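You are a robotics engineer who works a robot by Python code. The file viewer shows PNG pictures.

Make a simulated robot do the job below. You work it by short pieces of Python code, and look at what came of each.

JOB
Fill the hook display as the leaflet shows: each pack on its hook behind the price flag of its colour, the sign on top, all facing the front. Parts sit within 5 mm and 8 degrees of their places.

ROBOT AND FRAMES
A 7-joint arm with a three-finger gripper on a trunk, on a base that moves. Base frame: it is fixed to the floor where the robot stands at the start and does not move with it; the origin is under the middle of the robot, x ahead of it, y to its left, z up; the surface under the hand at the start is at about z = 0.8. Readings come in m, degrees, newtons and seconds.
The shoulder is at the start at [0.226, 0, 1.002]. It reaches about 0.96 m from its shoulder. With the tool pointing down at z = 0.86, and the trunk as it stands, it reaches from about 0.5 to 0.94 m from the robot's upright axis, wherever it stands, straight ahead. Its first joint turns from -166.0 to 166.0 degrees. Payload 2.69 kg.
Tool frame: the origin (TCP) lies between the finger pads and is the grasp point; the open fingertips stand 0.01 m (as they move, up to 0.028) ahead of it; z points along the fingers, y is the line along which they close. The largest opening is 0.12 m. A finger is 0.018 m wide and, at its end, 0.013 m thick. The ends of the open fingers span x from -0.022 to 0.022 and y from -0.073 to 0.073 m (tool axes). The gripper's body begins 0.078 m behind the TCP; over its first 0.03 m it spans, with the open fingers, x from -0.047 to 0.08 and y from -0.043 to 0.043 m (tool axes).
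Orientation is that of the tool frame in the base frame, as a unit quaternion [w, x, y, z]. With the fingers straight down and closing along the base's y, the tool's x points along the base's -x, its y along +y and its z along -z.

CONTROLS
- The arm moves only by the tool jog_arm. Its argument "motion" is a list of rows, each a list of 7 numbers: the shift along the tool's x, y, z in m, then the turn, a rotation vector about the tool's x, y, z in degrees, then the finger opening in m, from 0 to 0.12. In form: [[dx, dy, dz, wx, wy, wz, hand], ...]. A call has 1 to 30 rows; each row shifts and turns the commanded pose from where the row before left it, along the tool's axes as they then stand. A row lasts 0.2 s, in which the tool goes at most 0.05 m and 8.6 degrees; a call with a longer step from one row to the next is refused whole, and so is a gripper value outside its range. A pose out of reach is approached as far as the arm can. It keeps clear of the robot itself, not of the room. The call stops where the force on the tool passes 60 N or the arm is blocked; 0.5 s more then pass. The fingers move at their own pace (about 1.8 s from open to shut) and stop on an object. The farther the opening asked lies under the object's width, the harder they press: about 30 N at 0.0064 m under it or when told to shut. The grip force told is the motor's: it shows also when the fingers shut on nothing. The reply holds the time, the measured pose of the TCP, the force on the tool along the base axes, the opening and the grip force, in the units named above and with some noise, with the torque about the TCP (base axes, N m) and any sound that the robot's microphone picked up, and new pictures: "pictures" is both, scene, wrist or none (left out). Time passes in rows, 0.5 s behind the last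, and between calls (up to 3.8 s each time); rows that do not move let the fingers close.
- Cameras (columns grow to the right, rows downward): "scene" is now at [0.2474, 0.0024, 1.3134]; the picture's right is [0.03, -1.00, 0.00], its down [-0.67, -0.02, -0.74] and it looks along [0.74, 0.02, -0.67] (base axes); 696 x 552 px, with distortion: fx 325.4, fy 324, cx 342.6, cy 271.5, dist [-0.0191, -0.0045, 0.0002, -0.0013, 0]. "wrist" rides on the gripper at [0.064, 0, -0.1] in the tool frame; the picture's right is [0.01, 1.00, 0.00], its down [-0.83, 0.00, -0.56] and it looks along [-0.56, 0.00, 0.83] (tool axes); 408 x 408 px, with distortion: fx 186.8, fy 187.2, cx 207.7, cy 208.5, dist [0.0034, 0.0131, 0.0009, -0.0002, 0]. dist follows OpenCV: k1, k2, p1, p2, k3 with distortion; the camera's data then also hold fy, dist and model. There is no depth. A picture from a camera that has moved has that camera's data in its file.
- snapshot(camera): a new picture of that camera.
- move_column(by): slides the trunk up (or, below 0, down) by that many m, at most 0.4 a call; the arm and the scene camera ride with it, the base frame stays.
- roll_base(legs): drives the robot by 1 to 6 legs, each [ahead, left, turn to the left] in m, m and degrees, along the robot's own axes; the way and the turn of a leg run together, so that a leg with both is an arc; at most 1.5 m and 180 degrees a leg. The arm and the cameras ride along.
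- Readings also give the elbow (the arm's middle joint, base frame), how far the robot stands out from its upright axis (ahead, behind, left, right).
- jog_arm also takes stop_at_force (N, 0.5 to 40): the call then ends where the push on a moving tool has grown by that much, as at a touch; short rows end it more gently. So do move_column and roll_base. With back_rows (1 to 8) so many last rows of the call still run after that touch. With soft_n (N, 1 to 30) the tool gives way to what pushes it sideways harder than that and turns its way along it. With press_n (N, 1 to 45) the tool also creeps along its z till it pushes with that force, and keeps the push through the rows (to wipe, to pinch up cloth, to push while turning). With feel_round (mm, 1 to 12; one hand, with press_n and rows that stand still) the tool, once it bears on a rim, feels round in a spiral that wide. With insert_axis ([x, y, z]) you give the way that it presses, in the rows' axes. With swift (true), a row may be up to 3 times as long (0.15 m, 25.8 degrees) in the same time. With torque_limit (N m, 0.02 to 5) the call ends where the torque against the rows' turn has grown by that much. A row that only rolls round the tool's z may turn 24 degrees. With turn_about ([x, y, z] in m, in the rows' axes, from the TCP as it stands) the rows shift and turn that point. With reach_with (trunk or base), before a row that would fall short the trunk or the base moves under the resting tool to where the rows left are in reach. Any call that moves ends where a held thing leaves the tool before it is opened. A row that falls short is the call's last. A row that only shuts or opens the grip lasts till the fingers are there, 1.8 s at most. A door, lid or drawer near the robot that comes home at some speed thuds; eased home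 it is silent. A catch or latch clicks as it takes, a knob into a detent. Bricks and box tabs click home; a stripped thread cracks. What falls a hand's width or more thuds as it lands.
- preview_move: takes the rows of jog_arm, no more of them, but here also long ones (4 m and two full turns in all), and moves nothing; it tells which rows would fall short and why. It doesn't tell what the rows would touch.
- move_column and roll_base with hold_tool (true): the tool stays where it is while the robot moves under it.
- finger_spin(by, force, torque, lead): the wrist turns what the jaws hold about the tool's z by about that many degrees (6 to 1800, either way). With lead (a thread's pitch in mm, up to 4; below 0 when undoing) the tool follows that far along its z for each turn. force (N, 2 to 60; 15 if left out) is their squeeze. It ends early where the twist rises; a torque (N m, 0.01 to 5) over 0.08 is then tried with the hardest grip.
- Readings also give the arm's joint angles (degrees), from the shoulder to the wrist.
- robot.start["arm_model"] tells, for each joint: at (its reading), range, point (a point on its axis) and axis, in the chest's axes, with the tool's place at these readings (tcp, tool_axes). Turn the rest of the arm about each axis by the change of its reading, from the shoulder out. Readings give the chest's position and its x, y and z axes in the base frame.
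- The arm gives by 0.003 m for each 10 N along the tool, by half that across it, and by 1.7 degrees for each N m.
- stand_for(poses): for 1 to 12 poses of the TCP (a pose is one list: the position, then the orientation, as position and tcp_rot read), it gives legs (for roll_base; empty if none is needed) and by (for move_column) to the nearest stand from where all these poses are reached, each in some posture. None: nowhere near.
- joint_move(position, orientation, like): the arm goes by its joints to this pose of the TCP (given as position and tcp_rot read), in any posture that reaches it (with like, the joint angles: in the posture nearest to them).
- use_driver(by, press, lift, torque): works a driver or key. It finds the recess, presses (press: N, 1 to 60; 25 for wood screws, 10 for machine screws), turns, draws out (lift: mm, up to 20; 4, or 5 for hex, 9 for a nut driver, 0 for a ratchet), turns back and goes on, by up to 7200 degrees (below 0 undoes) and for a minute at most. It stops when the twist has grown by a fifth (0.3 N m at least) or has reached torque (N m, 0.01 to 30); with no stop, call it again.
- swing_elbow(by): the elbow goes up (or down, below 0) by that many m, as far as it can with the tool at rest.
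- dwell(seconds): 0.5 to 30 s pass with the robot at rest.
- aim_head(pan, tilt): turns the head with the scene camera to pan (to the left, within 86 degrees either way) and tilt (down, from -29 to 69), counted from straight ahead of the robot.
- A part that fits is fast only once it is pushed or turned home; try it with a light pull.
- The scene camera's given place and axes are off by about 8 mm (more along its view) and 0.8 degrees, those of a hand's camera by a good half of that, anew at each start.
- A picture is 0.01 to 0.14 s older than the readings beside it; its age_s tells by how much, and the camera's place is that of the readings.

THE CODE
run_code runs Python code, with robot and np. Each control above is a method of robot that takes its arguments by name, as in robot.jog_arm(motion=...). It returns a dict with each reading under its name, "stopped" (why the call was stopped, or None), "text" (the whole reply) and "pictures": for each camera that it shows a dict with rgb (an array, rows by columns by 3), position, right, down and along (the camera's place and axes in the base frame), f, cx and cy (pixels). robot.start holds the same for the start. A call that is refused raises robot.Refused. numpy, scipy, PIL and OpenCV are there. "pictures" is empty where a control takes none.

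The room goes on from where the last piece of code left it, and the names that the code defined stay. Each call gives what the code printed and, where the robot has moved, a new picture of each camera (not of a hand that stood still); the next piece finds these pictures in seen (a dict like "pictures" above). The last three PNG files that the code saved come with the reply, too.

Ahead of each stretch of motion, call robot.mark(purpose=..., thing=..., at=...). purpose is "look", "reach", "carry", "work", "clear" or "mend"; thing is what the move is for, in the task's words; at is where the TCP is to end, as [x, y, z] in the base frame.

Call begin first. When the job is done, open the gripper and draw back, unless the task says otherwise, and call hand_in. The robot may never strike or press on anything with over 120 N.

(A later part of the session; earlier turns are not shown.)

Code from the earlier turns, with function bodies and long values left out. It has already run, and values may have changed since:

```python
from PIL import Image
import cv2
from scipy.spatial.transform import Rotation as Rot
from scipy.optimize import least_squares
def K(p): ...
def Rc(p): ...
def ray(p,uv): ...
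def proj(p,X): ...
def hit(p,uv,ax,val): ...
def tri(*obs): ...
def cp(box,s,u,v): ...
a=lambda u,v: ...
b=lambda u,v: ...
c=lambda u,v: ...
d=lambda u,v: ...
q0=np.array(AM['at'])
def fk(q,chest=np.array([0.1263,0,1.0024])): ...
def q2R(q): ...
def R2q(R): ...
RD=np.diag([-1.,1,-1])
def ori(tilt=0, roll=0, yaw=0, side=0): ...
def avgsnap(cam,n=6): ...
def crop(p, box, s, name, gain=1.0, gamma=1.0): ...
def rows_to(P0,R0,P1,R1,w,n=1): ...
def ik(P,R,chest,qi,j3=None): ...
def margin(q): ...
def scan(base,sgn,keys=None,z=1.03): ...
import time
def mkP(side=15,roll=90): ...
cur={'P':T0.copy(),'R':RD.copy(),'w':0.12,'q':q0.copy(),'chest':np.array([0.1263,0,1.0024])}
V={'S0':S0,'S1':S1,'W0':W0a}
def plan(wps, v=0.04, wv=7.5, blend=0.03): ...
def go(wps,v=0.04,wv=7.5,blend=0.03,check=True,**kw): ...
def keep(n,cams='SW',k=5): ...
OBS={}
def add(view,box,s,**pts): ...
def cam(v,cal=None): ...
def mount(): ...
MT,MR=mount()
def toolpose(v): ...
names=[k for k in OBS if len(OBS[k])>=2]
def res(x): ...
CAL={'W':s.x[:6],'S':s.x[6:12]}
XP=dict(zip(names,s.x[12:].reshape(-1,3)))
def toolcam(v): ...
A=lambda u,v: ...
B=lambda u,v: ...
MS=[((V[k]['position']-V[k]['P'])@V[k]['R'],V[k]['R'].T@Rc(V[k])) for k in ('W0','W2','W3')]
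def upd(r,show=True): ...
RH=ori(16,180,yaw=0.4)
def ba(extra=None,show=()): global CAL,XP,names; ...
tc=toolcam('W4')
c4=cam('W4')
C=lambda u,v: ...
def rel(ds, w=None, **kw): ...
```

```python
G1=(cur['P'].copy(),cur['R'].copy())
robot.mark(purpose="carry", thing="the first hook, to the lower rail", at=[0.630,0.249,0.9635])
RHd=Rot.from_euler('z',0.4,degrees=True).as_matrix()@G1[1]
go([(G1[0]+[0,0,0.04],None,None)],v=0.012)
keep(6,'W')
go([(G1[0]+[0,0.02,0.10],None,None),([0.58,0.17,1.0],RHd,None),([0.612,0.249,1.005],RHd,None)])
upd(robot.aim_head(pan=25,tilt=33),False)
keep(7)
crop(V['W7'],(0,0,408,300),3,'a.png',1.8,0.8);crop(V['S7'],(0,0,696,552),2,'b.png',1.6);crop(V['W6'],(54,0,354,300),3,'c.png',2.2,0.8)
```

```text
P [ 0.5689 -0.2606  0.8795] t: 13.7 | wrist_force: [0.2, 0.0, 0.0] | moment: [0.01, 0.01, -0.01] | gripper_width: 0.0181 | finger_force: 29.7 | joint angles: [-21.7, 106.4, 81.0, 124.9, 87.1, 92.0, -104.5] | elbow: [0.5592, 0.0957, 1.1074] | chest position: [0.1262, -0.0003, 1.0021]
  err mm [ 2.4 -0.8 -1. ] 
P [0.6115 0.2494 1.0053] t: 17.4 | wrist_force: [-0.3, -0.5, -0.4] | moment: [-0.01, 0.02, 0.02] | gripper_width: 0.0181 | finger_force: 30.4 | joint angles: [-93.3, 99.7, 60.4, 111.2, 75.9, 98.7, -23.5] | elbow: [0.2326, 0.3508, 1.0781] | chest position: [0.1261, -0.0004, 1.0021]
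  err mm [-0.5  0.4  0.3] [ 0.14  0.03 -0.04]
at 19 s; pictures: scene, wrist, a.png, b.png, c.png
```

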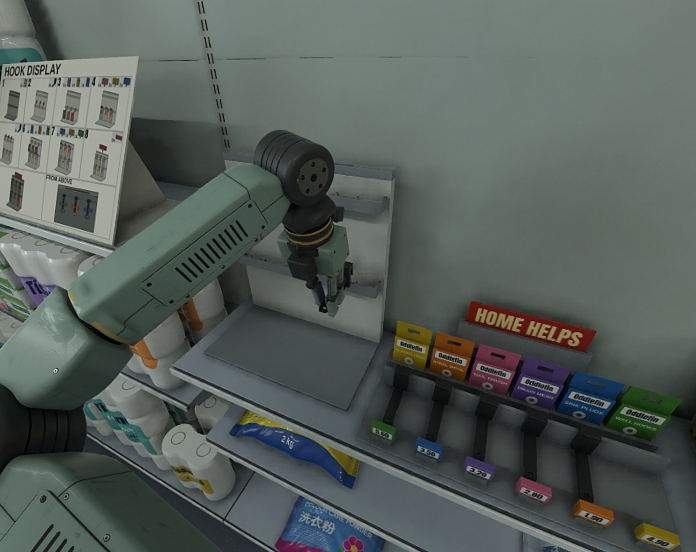

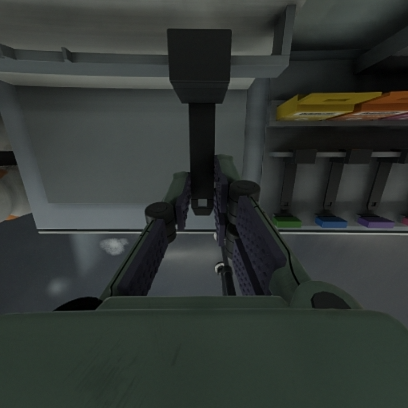

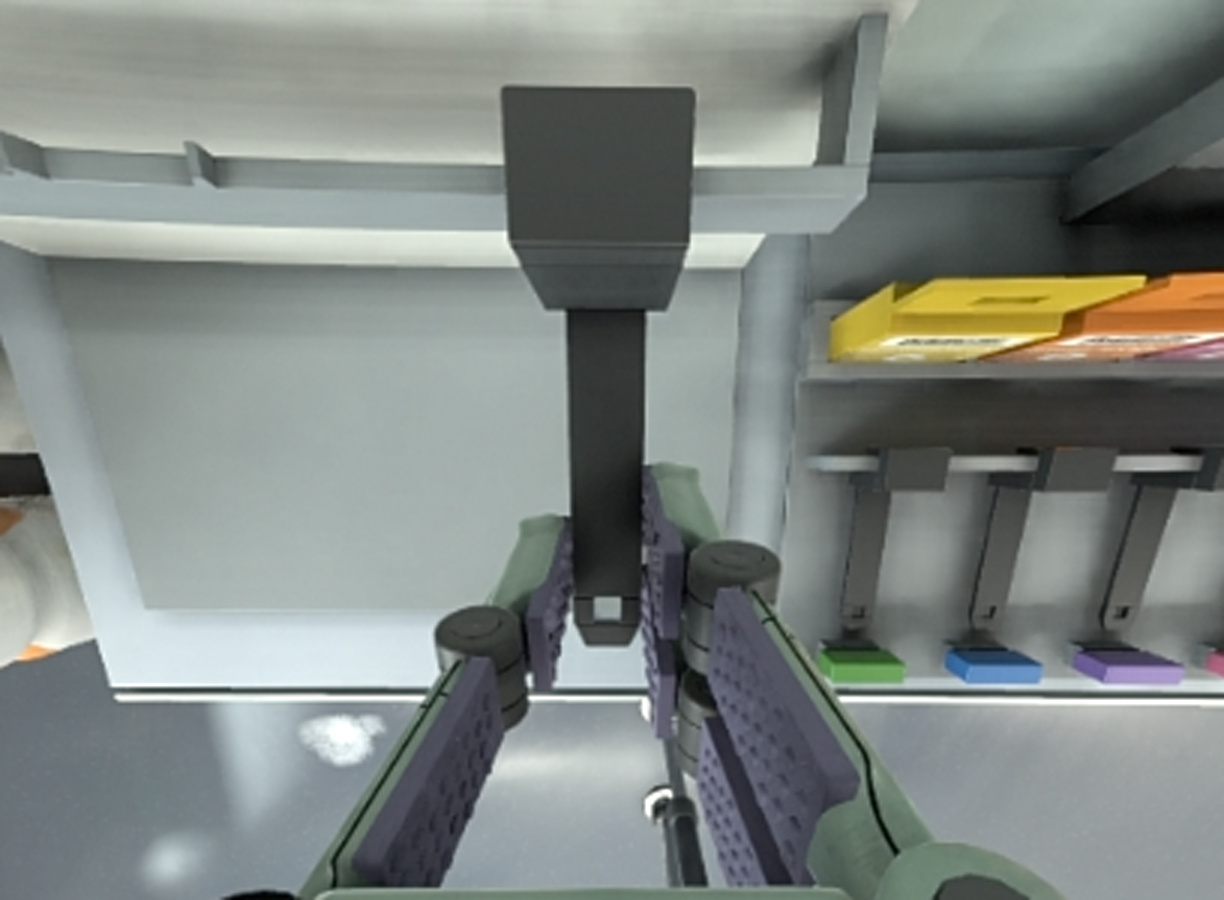

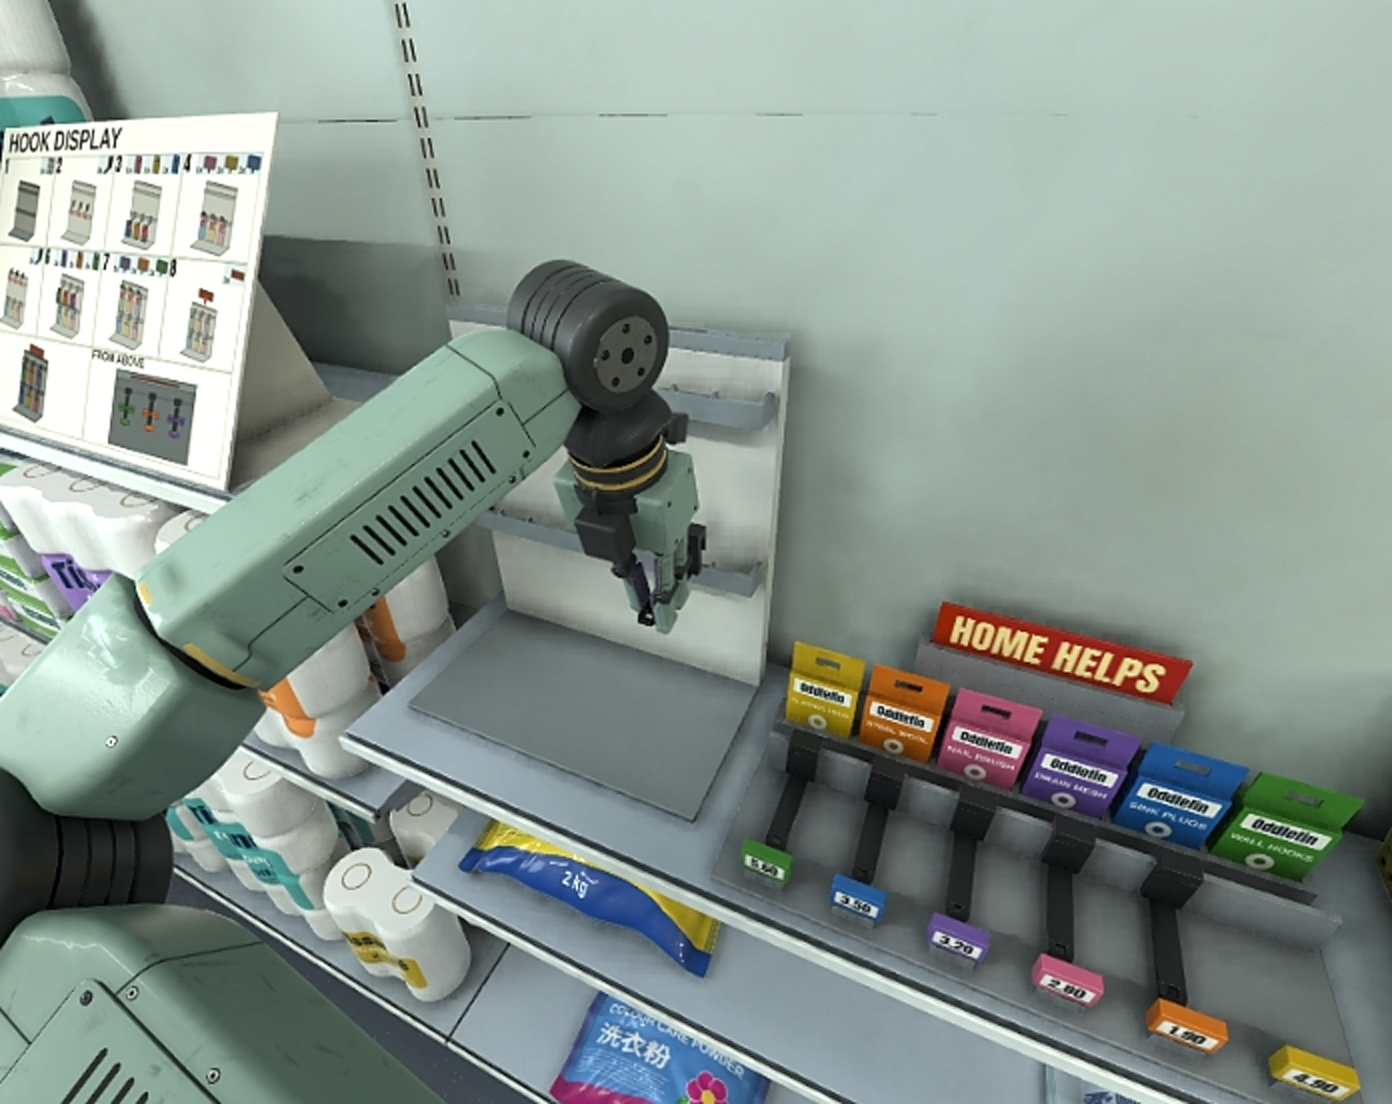

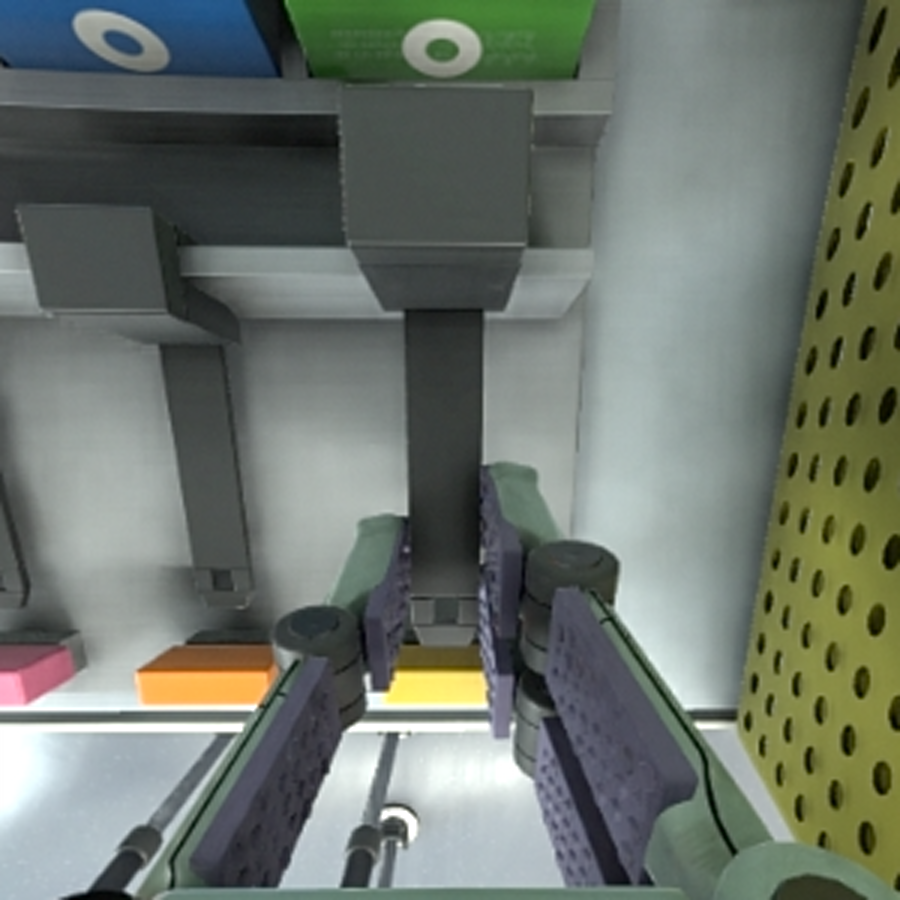

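```python
from scipy.ndimage import map_coordinates, gaussian_filter
PR={}
def par(n,v,s,force=False):
    if force or n not in PR: PR[n]=[float(v),float(v),float(s)]
for n,v,s in [('kx',637,5),('ky',-75.5,5),('kyaw',.4,1),('tz',801,3),('tx0',-128,5),('tw',450,5),('rt',6,1),('krw',441,5),('krz',846.5,4),('kp',74,1),
 ('hw',28,1),('hd',19,2),('ht',8.5,2),('hp',8,2),('hph',42,3),('hbz',40.5,3),('hbt',4.5,1.5),('hbw',18,.2),('hbl',80,3),('hox',70,2),('hos',6.5,1),('htw',12,2),('htg',3.5,1.5),('htl',18,5),('hgap',8.7,2),
 ('fx',-107.5,3),('fz',837,3),('ft',12,1),('fw',40,1),('fh',22,3),
 ('px',61.5,3),('pw',67,2),('pt',20,3),('pz',914.5,3),('phh',37,3),('pht',3,1),('ps0',11,2),('psh',8.5,2),('psw',23,2),('wx',44,4),('wt',5,2),('wz',826,6),('ww',452,6),
 ('sx',119.5,4),('sz',957,4),('sw',200,4),('st',4,1.5),('sh',60,.01),('shz',908,4),('shx',-9,3),('shw',214,6),
 ('dx',727.2,5),('dy',356.7,4),('dyaw',.8,1),('dw',341,4),('dpl',179,4),('dpz',801.5,3),('dbt',16,2),('dtz',1183.5,4),('dcz',14,2),('rx',-28,3),('rw',334,6),('rbw',6,2),('rh',20,3),('rz0',970,4),('rz1',1141,4),('dp',107,2),('lg',16,2),('lt',2,1),('lh',8,2),('lf',3,2),('slw',204,3),('slt',6,1.5)]: par(n,v,s)
for i,(v,s) in enumerate(zip([3.8,3,-1.5,.3,.25,.25],[3,3,3,.5,.5,.5])): par(f'cW{i}',0,s);PR[f'cW{i}'][0]=v
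for i,(v,s) in enumerate(zip([-2,5,-12.7,-.2,-.2,.55],[8,8,10,.8,.8,.8])): par(f'cS{i}',0,s);PR[f'cS{i}'][0]=v
def TF(x=0,y=0,z=0,rx=0,ry=0,rz=0):
    T=np.eye(4);T[:3,3]=x,y,z
    if rx or ry or rz: T[:3,:3]=cv2.Rodrigues(np.radians([rx,ry,rz]).astype(float))[0]
    return T
def bx(x0,x1,y0,y1,z0,z1): return np.array([[x,y,z] for x in(x0,x1) for y in(y0,y1) for z in(z0,z1)],float)
ED=[(0,1),(2,3),(4,5),(6,7),(0,2),(1,3),(4,6),(5,7),(0,4),(1,5),(2,6),(3,7)]
FC=[(0,1,3,2),(4,6,7,5),(0,4,5,1),(2,3,7,6),(0,2,6,4),(1,5,7,3)]
def shape(kind,t):
    if kind=='h':
        w=t['hw']/2;b=t['hbw']/2;z1=-t['hbz'];z0=z1-t['hbt'];o=t['hos']/2;ox=-t['hox']
        tip=bx(-t['hbl'],ox-o,-b,b,z0,z1);tip[:4,1]*=t['htw']/t['hbw']
        return [bx(0,t['hd'],-w,w,-t['ht'],0),bx(0,t['hp'],-w,w,-t['hph'],-t['ht']),bx(t['hd']-t['htg'],t['hd'],-w,w,-t['ht']-t['htl'],-t['ht']),bx(ox+o,0,-b,b,z0,z1),bx(ox-o,ox+o,o,b,z0,z1),bx(ox-o,ox+o,-b,-o,z0,z1),tip]
    if kind=='f': return [bx(-t['ft']/2,t['ft']/2,-t['fw']/2,t['fw']/2,-t['fh'],0)]
    if kind=='p':
        w=t['pw']/2;h=t['pht']/2;s=t['psw']/2;a=-t['ps0'];b=a-t['psh']
        return [bx(-t['pt']/2,t['pt']/2,-w,w,t['tz']-t['pz'],-t['phh']),bx(-h,h,-w,w,a,0),bx(-h,h,-w,w,-t['phh'],b),bx(-h,h,s,w,b,a),bx(-h,h,-w,-s,b,a)]
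    if kind=='s': return [bx(-t['st']/2,t['st']/2,-t['sw']/2,t['sw']/2,-t['sh'],0)]
STATE={f'{k}{i}':('kit',) for k in 'hfp' for i in range(1,7)};STATE['s1']=('kit',)
VS={}
def d6(t,n): return TF(*[t[f'{n}.{i}'] for i in range(6)])
def Ttool(v,t):
    v='W'+v[1:];return V[v]['Tt']@TF(z=-100)@d6(t,v)@TF(z=100)
def Tcam(v,t):
    c_=TF(*[t[f'c{v[0]}{i}'] for i in range(6)])
    return Ttool(v,t)@TM@c_ if v[0]=='W' else V[v]['Tc']@d6(t,v)@c_
def mkT(P_,R_): T=np.eye(4);T[:3,:3]=R_;T[:3,3]=np.array(P_)*1000;return T
TM=mkT(MT,MR)
TK=lambda t:TF(t['kx'],t['ky'],rz=t['kyaw']);TD=lambda t:TF(t['dx'],t['dy'],rz=t['dyaw'])
def Tpart(p,st,t,v=None):
    i=int(p[1]);y=(3.5-i)*t['kp']
    if st[0]=='kit':
        T=TK(t)@{'h':lambda:TF(-t['hgap'],y,t['krz']+t['ht']),'f':lambda:TF(t['fx'],y,t['fz']),'p':lambda:TF(t['px'],y,t['pz']),'s':lambda:TF(t['sx'],0,t['sz'])}[p[0]]()
    elif st[0].startswith('hand'): T=Ttool(v,t)@st[1]
    elif st[0].startswith('seat'): T=TD(t)@TF(t['rx']-t['hgap'],st[2]*t['dp'],t[f'rz{st[1]}']+t['ht'])
    else: T=st[1]
    return T@d6(t,p+st[0])
def statics(t):
    k=[bx(t['tx0'],140,-t['tw']/2,t['tw']/2,t['tz']-2,t['tz']),bx(0,t['rt'],-t['krw']/2,t['krw']/2,t['tz'],t['krz']),bx(t['wx'],t['wx']+t['wt'],-t['ww']/2,t['ww']/2,t['tz'],t['wz']),bx(t['sx']+t['shx'],t['sx']-t['shx'],-t['shw']/2,t['shw']/2,t['tz'],t['shz'])]
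    w=t['dw']/2;m=t['dbt']/2;e=t['slt']/2;z1=t['dtz'];z0=z1-t['dcz']
    d_=[bx(-t['dpl'],0,-w,w,t['dpz']-2,t['dpz']),bx(0,t['dbt'],-w,w,t['dpz']-2,z0),bx(0,m-e,-w,w,z0,z1),bx(m+e,2*m,-w,w,z0,z1),bx(m-e,m+e,t['slw']/2,w,z0,z1),bx(m-e,m+e,-w,-t['slw']/2,z0,z1)]
    for z in (t['rz0'],t['rz1']):
        r=t['rw']/2;x0=t['rx'];x1=x0+t['rt']
        d_+=[bx(x0,x1,-r,r,z-t['rh'],z),bx(x1,0,-r,-r+t['rbw'],z-t['rh'],z),bx(x1,0,r-t['rbw'],r,z-t['rh'],z)]
        for c_ in (-1,0,1):
            for sg in (-1,1):
                y=c_*t['dp']+sg*(t['lg']+t['lt']/2);b=bx(x0,x1,y-t['lt']/2,y+t['lt']/2,z,z+t['lh']);b[1::2,1]+=sg*t['lf'];d_.append(b)
    return np.concatenate([ap(TK(t),np.array(k)),ap(TD(t),np.array(d_))]),['K']*3+['Kx']+['D']*len(d_)
def ap(T,X): return X@T[:3,:3].T+T[:3,3]
def regview(n,state=None):
    for ch in 'WS':
        v=ch+str(n)
        if v not in V: continue
        VS[v]=dict(state or STATE)
        if ch=='W': V[v]['Tt']=mkT(*toolpose(v))
        else: V[v]['Tc']=mkT(V[v]['position'],Rc(V[v]))
        for i in range(6): par(f'{v}.{i}',0,(0.6 if i<3 else 0.12))
        for p,st in VS[v].items():
            sg={'kit':[.5,.6,.1,.2,.5,.4],'han':[1,1,1,1,1,1],'sea':[.5,1.5,.3,.4,1.2,1],'fre':[3,3,3,2,2,2]}[st[0][:3]]
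            for i in range(6): par(f'{p}{st[0]}.{i}',0,sg[i])
def solids(v,t,cache):
    if 'st' not in cache: cache['st']=statics(t);cache['sh']={k:np.array(shape(k,t)) for k in 'hfps'}
    S=[cache['st'][0]];L=list(cache['st'][1])
    for p,st in VS[v].items():
        key=(p,st[0],v if st[0].startswith('hand') else '')
        if key not in cache: cache[key]=ap(Tpart(p,st,t,v),cache['sh'][p[0]])
        S.append(cache[key]);L+=[p]*len(S[-1])
    return np.concatenate(S),L
def pj(v,T,X):
    p=V[v];Xc=(X-T[:3,3])@T[:3,:3];z=np.maximum(Xc[...,2],1e-3);x=Xc[...,0]/z;y=Xc[...,1]/z;r=x*x+y*y;k1,k2,p1,p2,_=p['dist'];rr=np.minimum(r,3);g=1+k1*rr+k2*rr*rr
    return np.stack([p['f']*(x*g+2*p1*x*y+p2*(r+2*x*x))+p['cx'],p['fy']*(y*g+p1*(r+2*y*y)+2*p2*x*y)+p['cy']],-1)
def planes(S):
    Q=S[:,np.array(FC)];n=np.cross(Q[:,:,2]-Q[:,:,0],Q[:,:,3]-Q[:,:,1]);n/=np.linalg.norm(n,axis=-1,keepdims=True)+1e-12
    c_=Q.mean(2);n*=np.sign(((c_-S.mean(1)[:,None])*n).sum(-1))[...,None];return n,(n*c_).sum(-1)
def hidden(S,o,X,eps=0.15):
    n,d_=planes(S);out=np.zeros(len(X),bool);D=X-o
    for i in range(len(S)):
        a=(d_[i]-eps)-n[i]@o;b=D@n[i].T;b=np.where(abs(b)<1e-9,1e-9,b);tt=a/b
        out|=np.maximum(np.where(b<0,tt,-1e9).max(1),0)<np.minimum(np.where(b>0,tt,1e9).min(1),1)
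    return out
def inside(S,X):
    n,d_=planes(S);return ((np.einsum('sfk,nk->nsf',n,X)-d_)<0).all(2).any(1)
def robot_solids(v,t):
    vv='W'+v[1:]
    if vv not in VS: return np.zeros((0,8,3))
    h=V[vv]['w']*500;B=[]
    for sg,xw in ((1,23.5),(-1,10.5)):
        B.append(bx(-xw,xw,sg*(h-.5),sg*(h+15),-30 if h>45 else -12,14 if h>55 else 29))
        zk=-22 if h>55 else -5
        b=bx(-xw-1,xw+1,sg*(h+1),sg*(h+19),-80,zk);b[0::2,1]=sg*np.array([17,40,17,40]);B.append(b)
    B.append(bx(-47,27,-60,60,-140,-77))
    if v[0]=='S': B+=[bx(-55,90,-45,45,-150,-85),bx(-62,62,-62,62,-295,-140)]
    S=ap(Ttool(vv,t),np.array(B))
    if v[0]=='S':
        pts=fk(V[v]['q'],V[v]['chest'])[2]*1000;E=[]
        for a_,b_ in ((pts[1],pts[3]),(pts[3],pts[5])):
            z=(b_-a_)/np.linalg.norm(b_-a_);x=np.cross(z,V[v]['Tc'][:3,3]-a_);x/=np.linalg.norm(x);T=np.eye(4);T[:3,:3]=np.stack([x,np.cross(z,x),z],1);T[:3,3]=a_
            E.append(ap(T,bx(-85,85,-40,40,-75,420)))
        S=np.concatenate([S,E])
    return S
def val(): return {k:x[0] for k,x in PR.items()}
def samples(v,t,step=4.,rad=2.5,only=None):
    S,L=solids(v,t,{});T=Tcam(v,t);H_,W_=V[v]['rgb'].shape[:2];rec=[]
    U=pj(v,T,S);Z=((S-T[:3,3])@T[:3,2])
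    for s_ in range(len(S)):
        if L[s_]=='Kx' or (only and L[s_] not in only): continue
        for e,(i,j) in enumerate(ED):
            if max(Z[s_,i],Z[s_,j])<20: continue
            ln=min(np.linalg.norm(U[s_,i]-U[s_,j]),600)
            if ln<4: continue
            n=int(min(max(ln/step,1),3*np.sqrt(ln/step)))
            rec+=[(s_,i,j,(k+.5)/n) for k in range(n)]
    rec=np.array(rec);si,ii,jj=rec[:,:3].astype(int).T;tt=rec[:,3:]
    X=S[si,ii]*(1-tt)+S[si,jj]*tt;D=S[si,jj]-S[si,ii];D/=np.linalg.norm(D,axis=1,keepdims=True)
    u=pj(v,T,X);Xc=(X-T[:3,3])@T[:3,:3]
    ok=(u[:,0]>3)&(u[:,0]<W_-4)&(u[:,1]>3)&(u[:,1]<H_-4)&(Xc[:,2]>20)&(np.linalg.norm(Xc[:,:2],axis=1)<1.6*Xc[:,2])
    si,ii,jj,tt,X,D,u=[a[ok] for a in (si,ii,jj,tt,X,D,u)]
    ok=~hidden(np.concatenate([S,robot_solids(v,t)]),T[:3,3],X)
    # drop seams between coplanar boxes
    bit=ii^jj;o1=np.where(bit==1,2,1);o2=np.where(bit==4,2,4)
    e1=S[si,ii^o1]-S[si,ii];e2=S[si,ii^o2]-S[si,ii];e1*=.3/np.linalg.norm(e1,axis=1,keepdims=True);e2*=.3/np.linalg.norm(e2,axis=1,keepdims=True)
    cnt=inside(S,X+e1-e2).astype(int)+inside(S,X-e1+e2)+inside(S,X-e1-e2);ok&=(cnt!=1)&(cnt!=3)
    si,ii,jj,tt,X,D,u=[a[ok] for a in (si,ii,jj,tt,X,D,u)]
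    tg=pj(v,T,X+D*.5)-u;tg/=np.linalg.norm(tg,axis=1,keepdims=True);nn=np.stack([-tg[:,1],tg[:,0]],1)
    if 'g' not in V[v]: V[v]['g']=gaussian_filter(V[v]['rgb'].astype(np.float32),(0.5,0.5,0))
    ss=np.arange(-rad-1,rad+1.01,.25);pts=u[:,None,None]+nn[:,None,None]*ss[None,:,None,None]+tg[:,None,None]*np.array([-1.5,-.5,.5,1.5])[None,None,:,None]
    pr=np.stack([map_coordinates(V[v]['g'][...,k],[pts[...,1],pts[...,0]],order=3,mode='nearest') for k in range(3)],-1).mean(2)
    g=np.linalg.norm(pr[:,4:]-pr[:,:-4],axis=-1);sc=ss[2:-2]
    pk=(g[:,1:-1]>=g[:,:-2])&(g[:,1:-1]>g[:,2:]);score=np.where(pk,g[:,1:-1]*np.exp(-.5*(sc[1:-1]/(rad*.6))**2),0);k=score.argmax(1)+1;r_=np.arange(len(k))
    g0,g1,g2=g[r_,k-1],g[r_,k],g[r_,k+1];off=sc[k]+.25*.5*(g0-g2)/(g0-2*g1+g2-1e-9)
    good=(score.max(1)>0)&(g1>3.0)&(g1>.45*g.max(1))
    return dict(si=si,ii=ii,jj=jj,tt=tt,u=u,n=nn,m=u+nn*off[:,None],good=good,w=np.minimum(g1/10,1)**.7,L=np.array(L)[si])
EXTRA=[]
def fit(views,free=None,rads=(3,2,1.5),only=None,sig=0.6,verbose=True):
    global COV
    for rad in rads:
        t=val();SM={v:samples(v,t,rad=rad,only=only) for v in views}
        for v in views: SM[v]={k:a[SM[v]['good']] for k,a in SM[v].items()}
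        def rv(t,vs):
            cache={};out={}
            for v in vs:
                s=SM[v];S,_=solids(v,t,cache);X=S[s['si'],s['ii']]*(1-s['tt'])+S[s['si'],s['jj']]*s['tt']
                out[v]=((pj(v,Tcam(v,t),X)-s['m'])*s['n']).sum(1)
            return out
        def vsof(n):
            if '.' not in n: return views
            h=n.split('.')[0]
            if h in V: return [v for v in views if v==h or (h[0]=='W' and v[1:]==h[1:])]
            return [v for v in views if h[:2] in VS[v] and VS[v][h[:2]][0]==h[2:] and (SM[v]['L']==h[:2]).any()]
        fr=[n for n in PR if (free is None or free(n)) and vsof(n)]
        r0=rv(t,views);ofs=dict(zip(views,np.r_[0,np.cumsum([len(r0[v]) for v in views])]));r=np.concatenate([r0[v] for v in views]);J=np.zeros((len(r),len(fr)))
        ex=lambda t:np.concatenate([np.zeros(0)]+[np.ravel(f(t)) for f in EXTRA]);e0=ex(t);JE=np.zeros((len(e0),len(fr)))
        for k,n in enumerate(fr):
            t2=dict(t);t2[n]+=0.01
            for v,x in rv(t2,vsof(n)).items(): J[ofs[v]:ofs[v]+len(x),k]=(x-r0[v])/0.01
            JE[:,k]=(ex(t2)-e0)/0.01
        w0=np.concatenate([SM[v]['w']*(1 if v[0]=='W' else 0.5) for v in views])/sig**2;ps=np.array([1/PR[n][2]**2 for n in fr]);pe=np.array([PR[n][0]-PR[n][1] for n in fr]);dx=np.zeros(len(fr))
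        for it in range(8):
            w=w0/(1+((r+J@dx)/(rad*.25 if it else rad))**2);Hs=J.T@(J*w[:,None])+np.diag(ps)+JE.T@JE;dx=-np.linalg.solve(Hs,J.T@(w*r)+ps*pe+JE.T@e0)
        for n,d_ in zip(fr,dx): PR[n][0]+=d_
        if verbose: print('rad',rad,'n',len(r),'free',len(fr),'med',np.median(abs(r)).round(3),'->',np.median(abs(r+J@dx)).round(3))
    COV=dict(zip(fr,np.sqrt(np.diag(np.linalg.inv(Hs)))))
def overlay(v,box,s,name,gain=1.8,gamma=0.8,step=3):
    im=np.ascontiguousarray(crop(V[v],box,s,None,gain,gamma));sm=samples(v,val(),step=step,rad=1.5)
    for u,g in zip(sm['u'],sm['good']):
        q=(u-box[:2]+.5)*s-.5;cv2.circle(im,(int(q[0]*8),int(q[1]*8)),12,(0,255,0) if g else (255,0,0),-1,cv2.LINE_AA,3)
    if name: Image.fromarray(im).save(name)
    return im
V['W1']=dict(V['W0'])
for n,q in ((0,q0),(1,q0),(2,[-54.9,112.5,64.1,124.0,64.8,95.0,14.4]),(3,[-24.0,110.1,74.2,128.8,85.4,95.4,-106.9]),(7,cur['q'])): V[f'S{n}']['q']=np.array(q);V[f'S{n}']['chest']=cur['chest']
for n in range(5): regview(n)
STATE['h6']=('hand',np.linalg.inv(mkT(*G1))@Tpart('h6',('kit',),val()))
for n in (5,6,7): regview(n)
overlay('W7',(0,0,408,300),3,'a.png');overlay('W3',(0,0,408,300),3,'b.png');overlay('W2',(0,0,408,300),3,'c.png')
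```

```text
at 19 s; pictures: a.png, b.png, c.png
```

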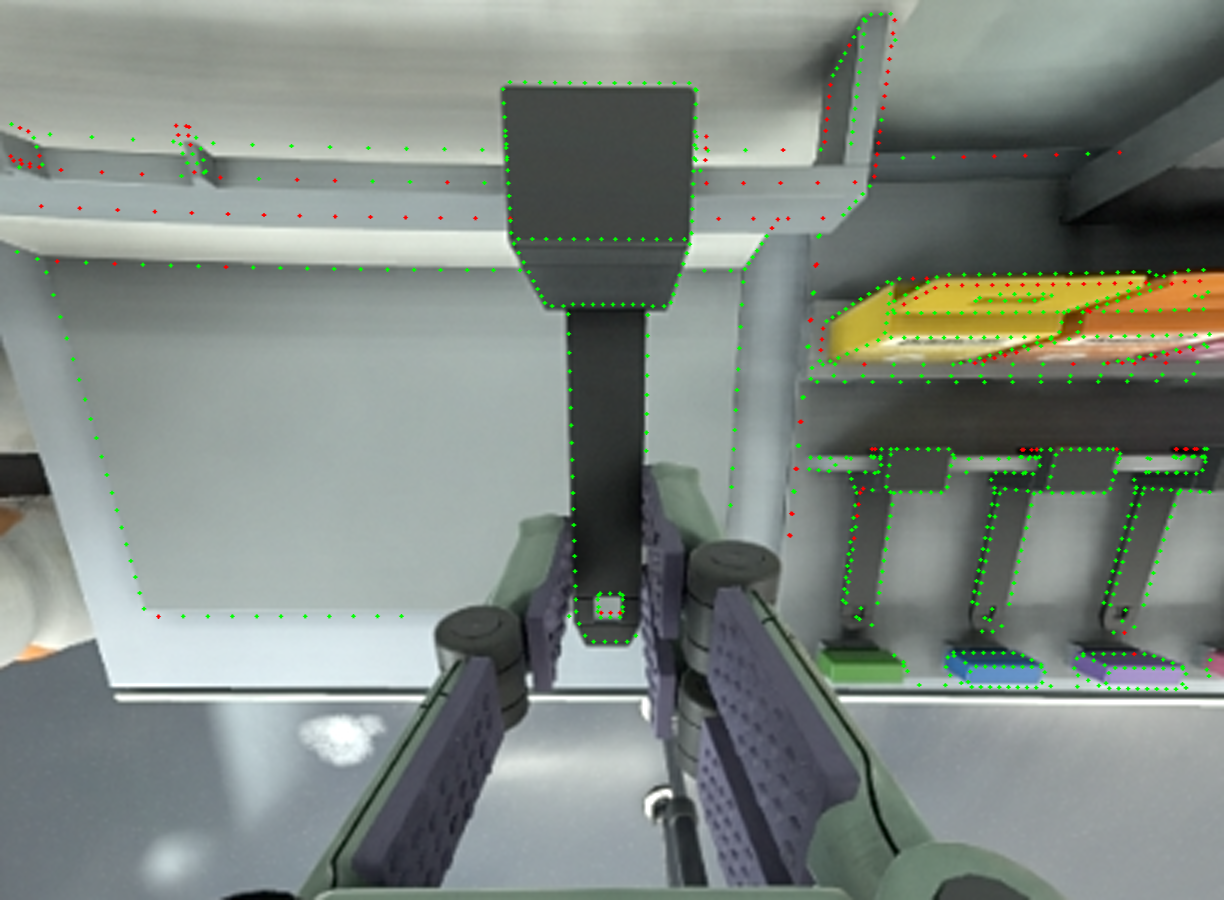

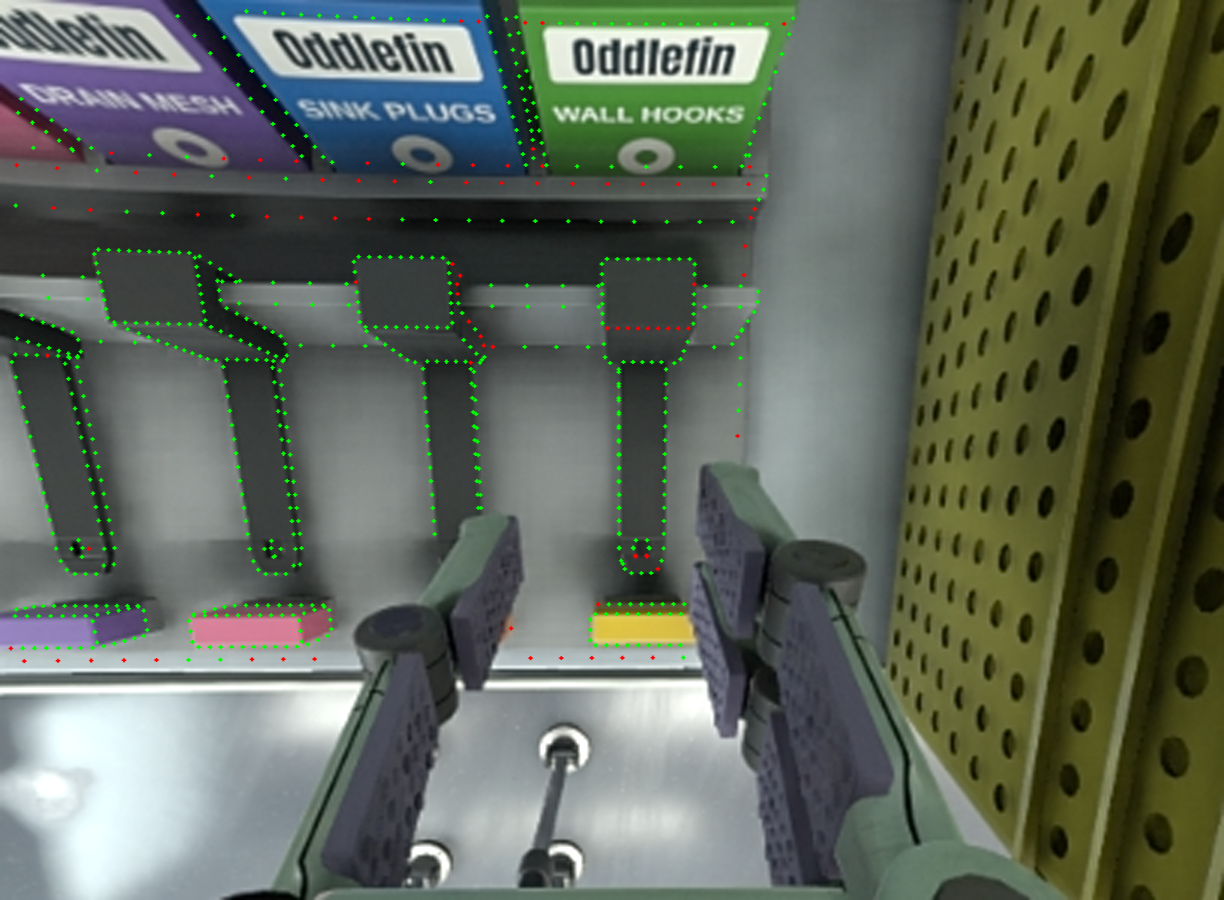

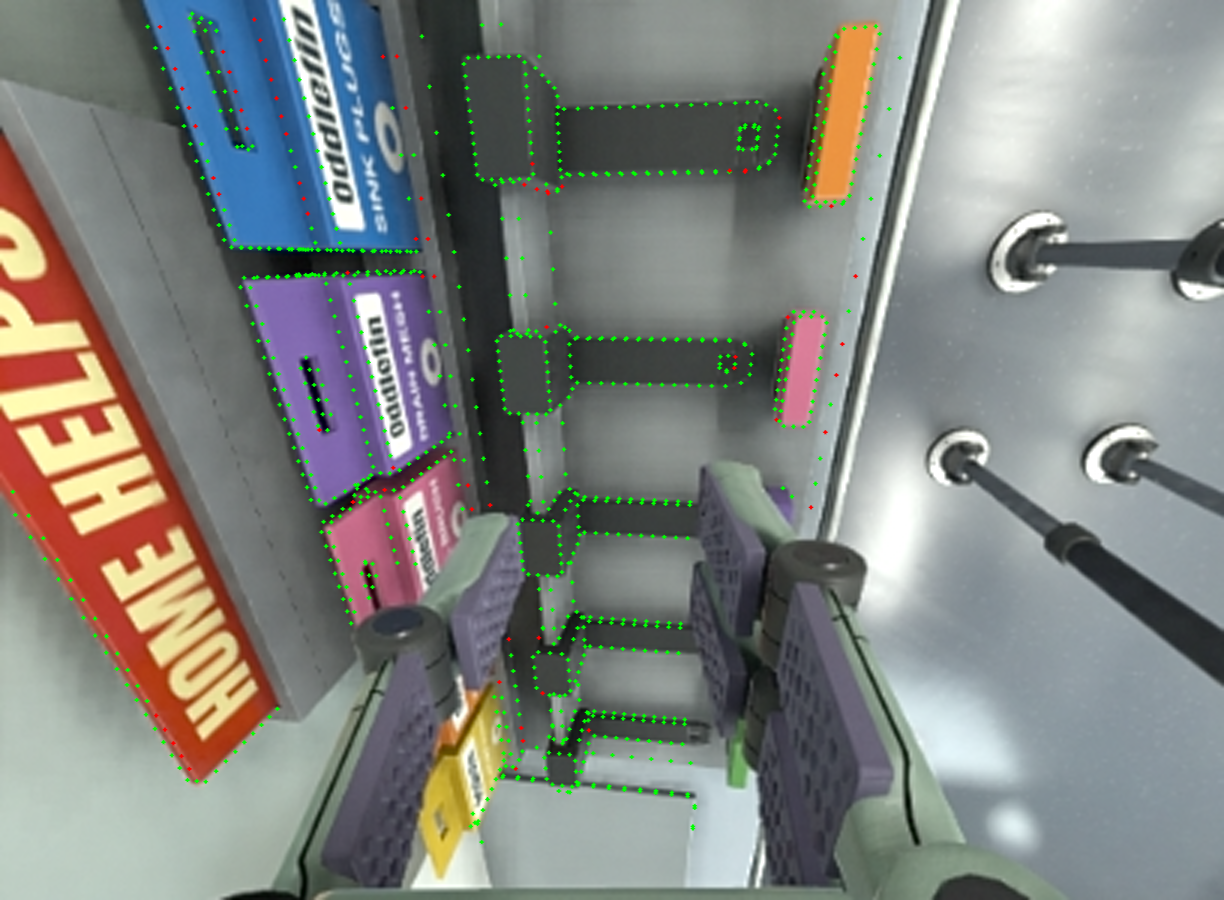

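```python
for n,v in [('rx',-31.5),('phh',34),('wx',42.5),('wz',824),('tw',456),('rw',331),('lh',6),('rz0',971.5),('rz1',1142)]: PR[n][0]=PR[n][1]=v
ALL=['W0','W2','W3','W4','W5','W6','W7','S0','S1','S2','S3','S7']
t_=time.time();fit(ALL,rads=(3,2.5,2,1.5,1.5,1.2));print(time.time()-t_)
def report(): print(', '.join(f"{k}={x[0]:.2f}({COV.get(k,0):.2f})" for k,x in PR.items() if '.' not in k))
def pv(n): return np.round([PR[f'{n}.{i}'][0] for i in range(6)],2)
report()
for v in ALL: print(v,pv(v))
for p in STATE: print(p,pv(p+'kit'))
print(pv('h6hand'))
overlay('W7',(0,0,408,300),3,'a.png');overlay('S3',(0,100,300,400),4,'b.png');overlay('W2',(0,0,408,300),3,'c.png')
```

```text
rad 3 n 8333 free 283 med 0.622 -> 0.254
rad 2.5 n 8422 free 283 med 0.242 -> 0.213
rad 2 n 9155 free 283 med 0.227 -> 0.214
rad 1.5 n 9027 free 283 med 0.207 -> 0.198
rad 1.5 n 8989 free 283 med 0.197 -> 0.193
rad 1.2 n 8903 free 283 med 0.187 -> 0.184
12.665566444396973
kx=636.86(0.36), ky=-75.20(0.32), kyaw=0.52(0.07), tz=801.73(0.77), tx0=-128.04(0.21), tw=456.30(0.56), rt=5.78(0.07), krw=440.10(0.56), krz=845.37(0.75), kp=74.13(0.12), hw=27.80(0.08), hd=19.17(0.05), ht=9.26(0.19), hp=8.63(0.09), hph=43.11(0.24), hbz=40.15(0.13), hbt=3.44(0.09), hbw=17.80(0.05), hbl=79.50(0.15), hox=70.14(0.14), hos=6.82(0.11), htw=11.68(0.42), htg=3.94(0.24), htl=17.50(4.89), hgap=9.28(0.22), fx=-107.37(0.25), fz=837.19(0.75), ft=11.22(0.08), fw=39.42(0.16), fh=23.31(0.21), px=61.28(0.27), pw=65.96(0.12), pt=20.87(0.18), pz=913.04(0.75), phh=36.81(0.15), pht=0.03(0.07), ps0=13.14(0.16), psh=6.18(0.19), psw=22.84(0.59), wx=42.78(0.13), wt=6.87(0.11), wz=817.25(0.78), ww=456.39(0.63), sx=119.85(0.79), sz=955.96(0.85), sw=199.85(0.61), st=0.11(0.24), sh=60.00(0.01), shz=908.00(4.00), shx=-9.00(3.00), shw=214.00(6.00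), dx=726.67(0.67), dy=354.94(0.60), dyaw=0.50(0.09), dw=336.69(0.62), dpl=178.54(0.31), dpz=803.62(0.80), dbt=19.99(0.70), dtz=1180.12(0.83), dcz=14.00(2.00), rx=-30.48(0.19), rw=327.80(0.84), rbw=5.64(0.16), rh=21.89(0.27), rz0=970.68(0.77), rz1=1140.44(0.82), dp=105.34(0.36), lg=14.76(0.19), lt=2.17(0.27), lh=6.57(0.43), lf=4.06(0.25), slw=204.00(3.00), slt=6.58(1.13), cW0=3.69(0.33), cW1=2.22(0.45), cW2=-0.68(0.67), cW3=0.10(0.06), cW4=0.33(0.06), cW5=0.28(0.08), cS0=-2.84(0.76), cS1=1.50(0.95), cS2=-9.74(0.86), cS3=-0.65(0.09), cS4=-0.16(0.09), cS5=0.51(0.07)
W0 [-0.04  0.24 -0.77  0.01  0.17 -0.06]
W2 [ 0.25 -0.28  0.66 -0.06 -0.02  0.04]
W3 [ 0.24 -0.68 -0.4  -0.    0.01  0.  ]
W4 [-0.6   0.55 -0.11  0.07 -0.14 -0.03]
W5 [ 0.66  0.03  0.94 -0.02  0.08  0.02]
W6 [-0.52  0.04 -0.02  0.01 -0.02 -0.02]
W7 [-0.23  0.16 -0.52 -0.04 -0.1   0.06]
S0 [-0.01 -0.05 -0.39  0.01 -0.01 -0.01]
S1 [ 0.15  0.21  0.19 -0.01 -0.03 -0.  ]
S2 [-0.04 -0.08 -0.26 -0.01  0.    0.01]
S3 [-0.06 -0.06  0.27 -0.01  0.04  0.03]
S7 [-0.05 -0.02  0.15 -0.   -0.01 -0.01]
h1 [-0.04 -0.    0.    0.04 -0.16  0.12]
h2 [ 0.01  0.02 -0.   -0.02 -0.48  0.06]
h3 [-0.15  0.02  0.   -0.03 -0.67  0.09]
h4 [-0.02  0.13  0.01 -0.02 -0.69  0.15]
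h5 [ 0.03  0.2   0.02 -0.14 -0.69  0.03]
h6 [ 0.13 -0.02  0.01 -0.04 -0.48 -0.1 ]
f1 [ 0.21  0.04  0.01  0.   -0.31 -0.11]
f2 [-0.13  0.21  0.01  0.    0.09 -0.03]
f3 [-0.05  0.06 -0.   -0.   -0.07 -0.14]
f4 [-0.    0.11 -0.01  0.04 -0.67 -0.27]
f5 [ 0.07  0.06 -0.02 -0.03 -0.5  -0.04]
f6 [-0.09  0.02  0.01 -0.01 -0.64 -0.02]
p1 [ 0.04  0.15 -0.02  0.06 -0.07 -0.03]
p2 [-0.02  0.07  0.02 -0.01 -0.49  0.27]
p3 [ 0.1  -0.1   0.01  0.03 -0.55 -0.4 ]
p4 [-0.01 -0.16  0.    0.1  -0.24 -0.02]
p5 [-0.11  0.28  0.   -0.05 -0.23 -0.07]
p6 [ 0.    0.02 -0.   -0.01 -0.33 -0.06]
s1 [ 0.01  0.15 -0.    0.07  0.07 -0.11]
[-0.6   0.28  0.23  0.01  0.73 -0.24]
at 19 s; pictures: a.png, b.png, c.png
```

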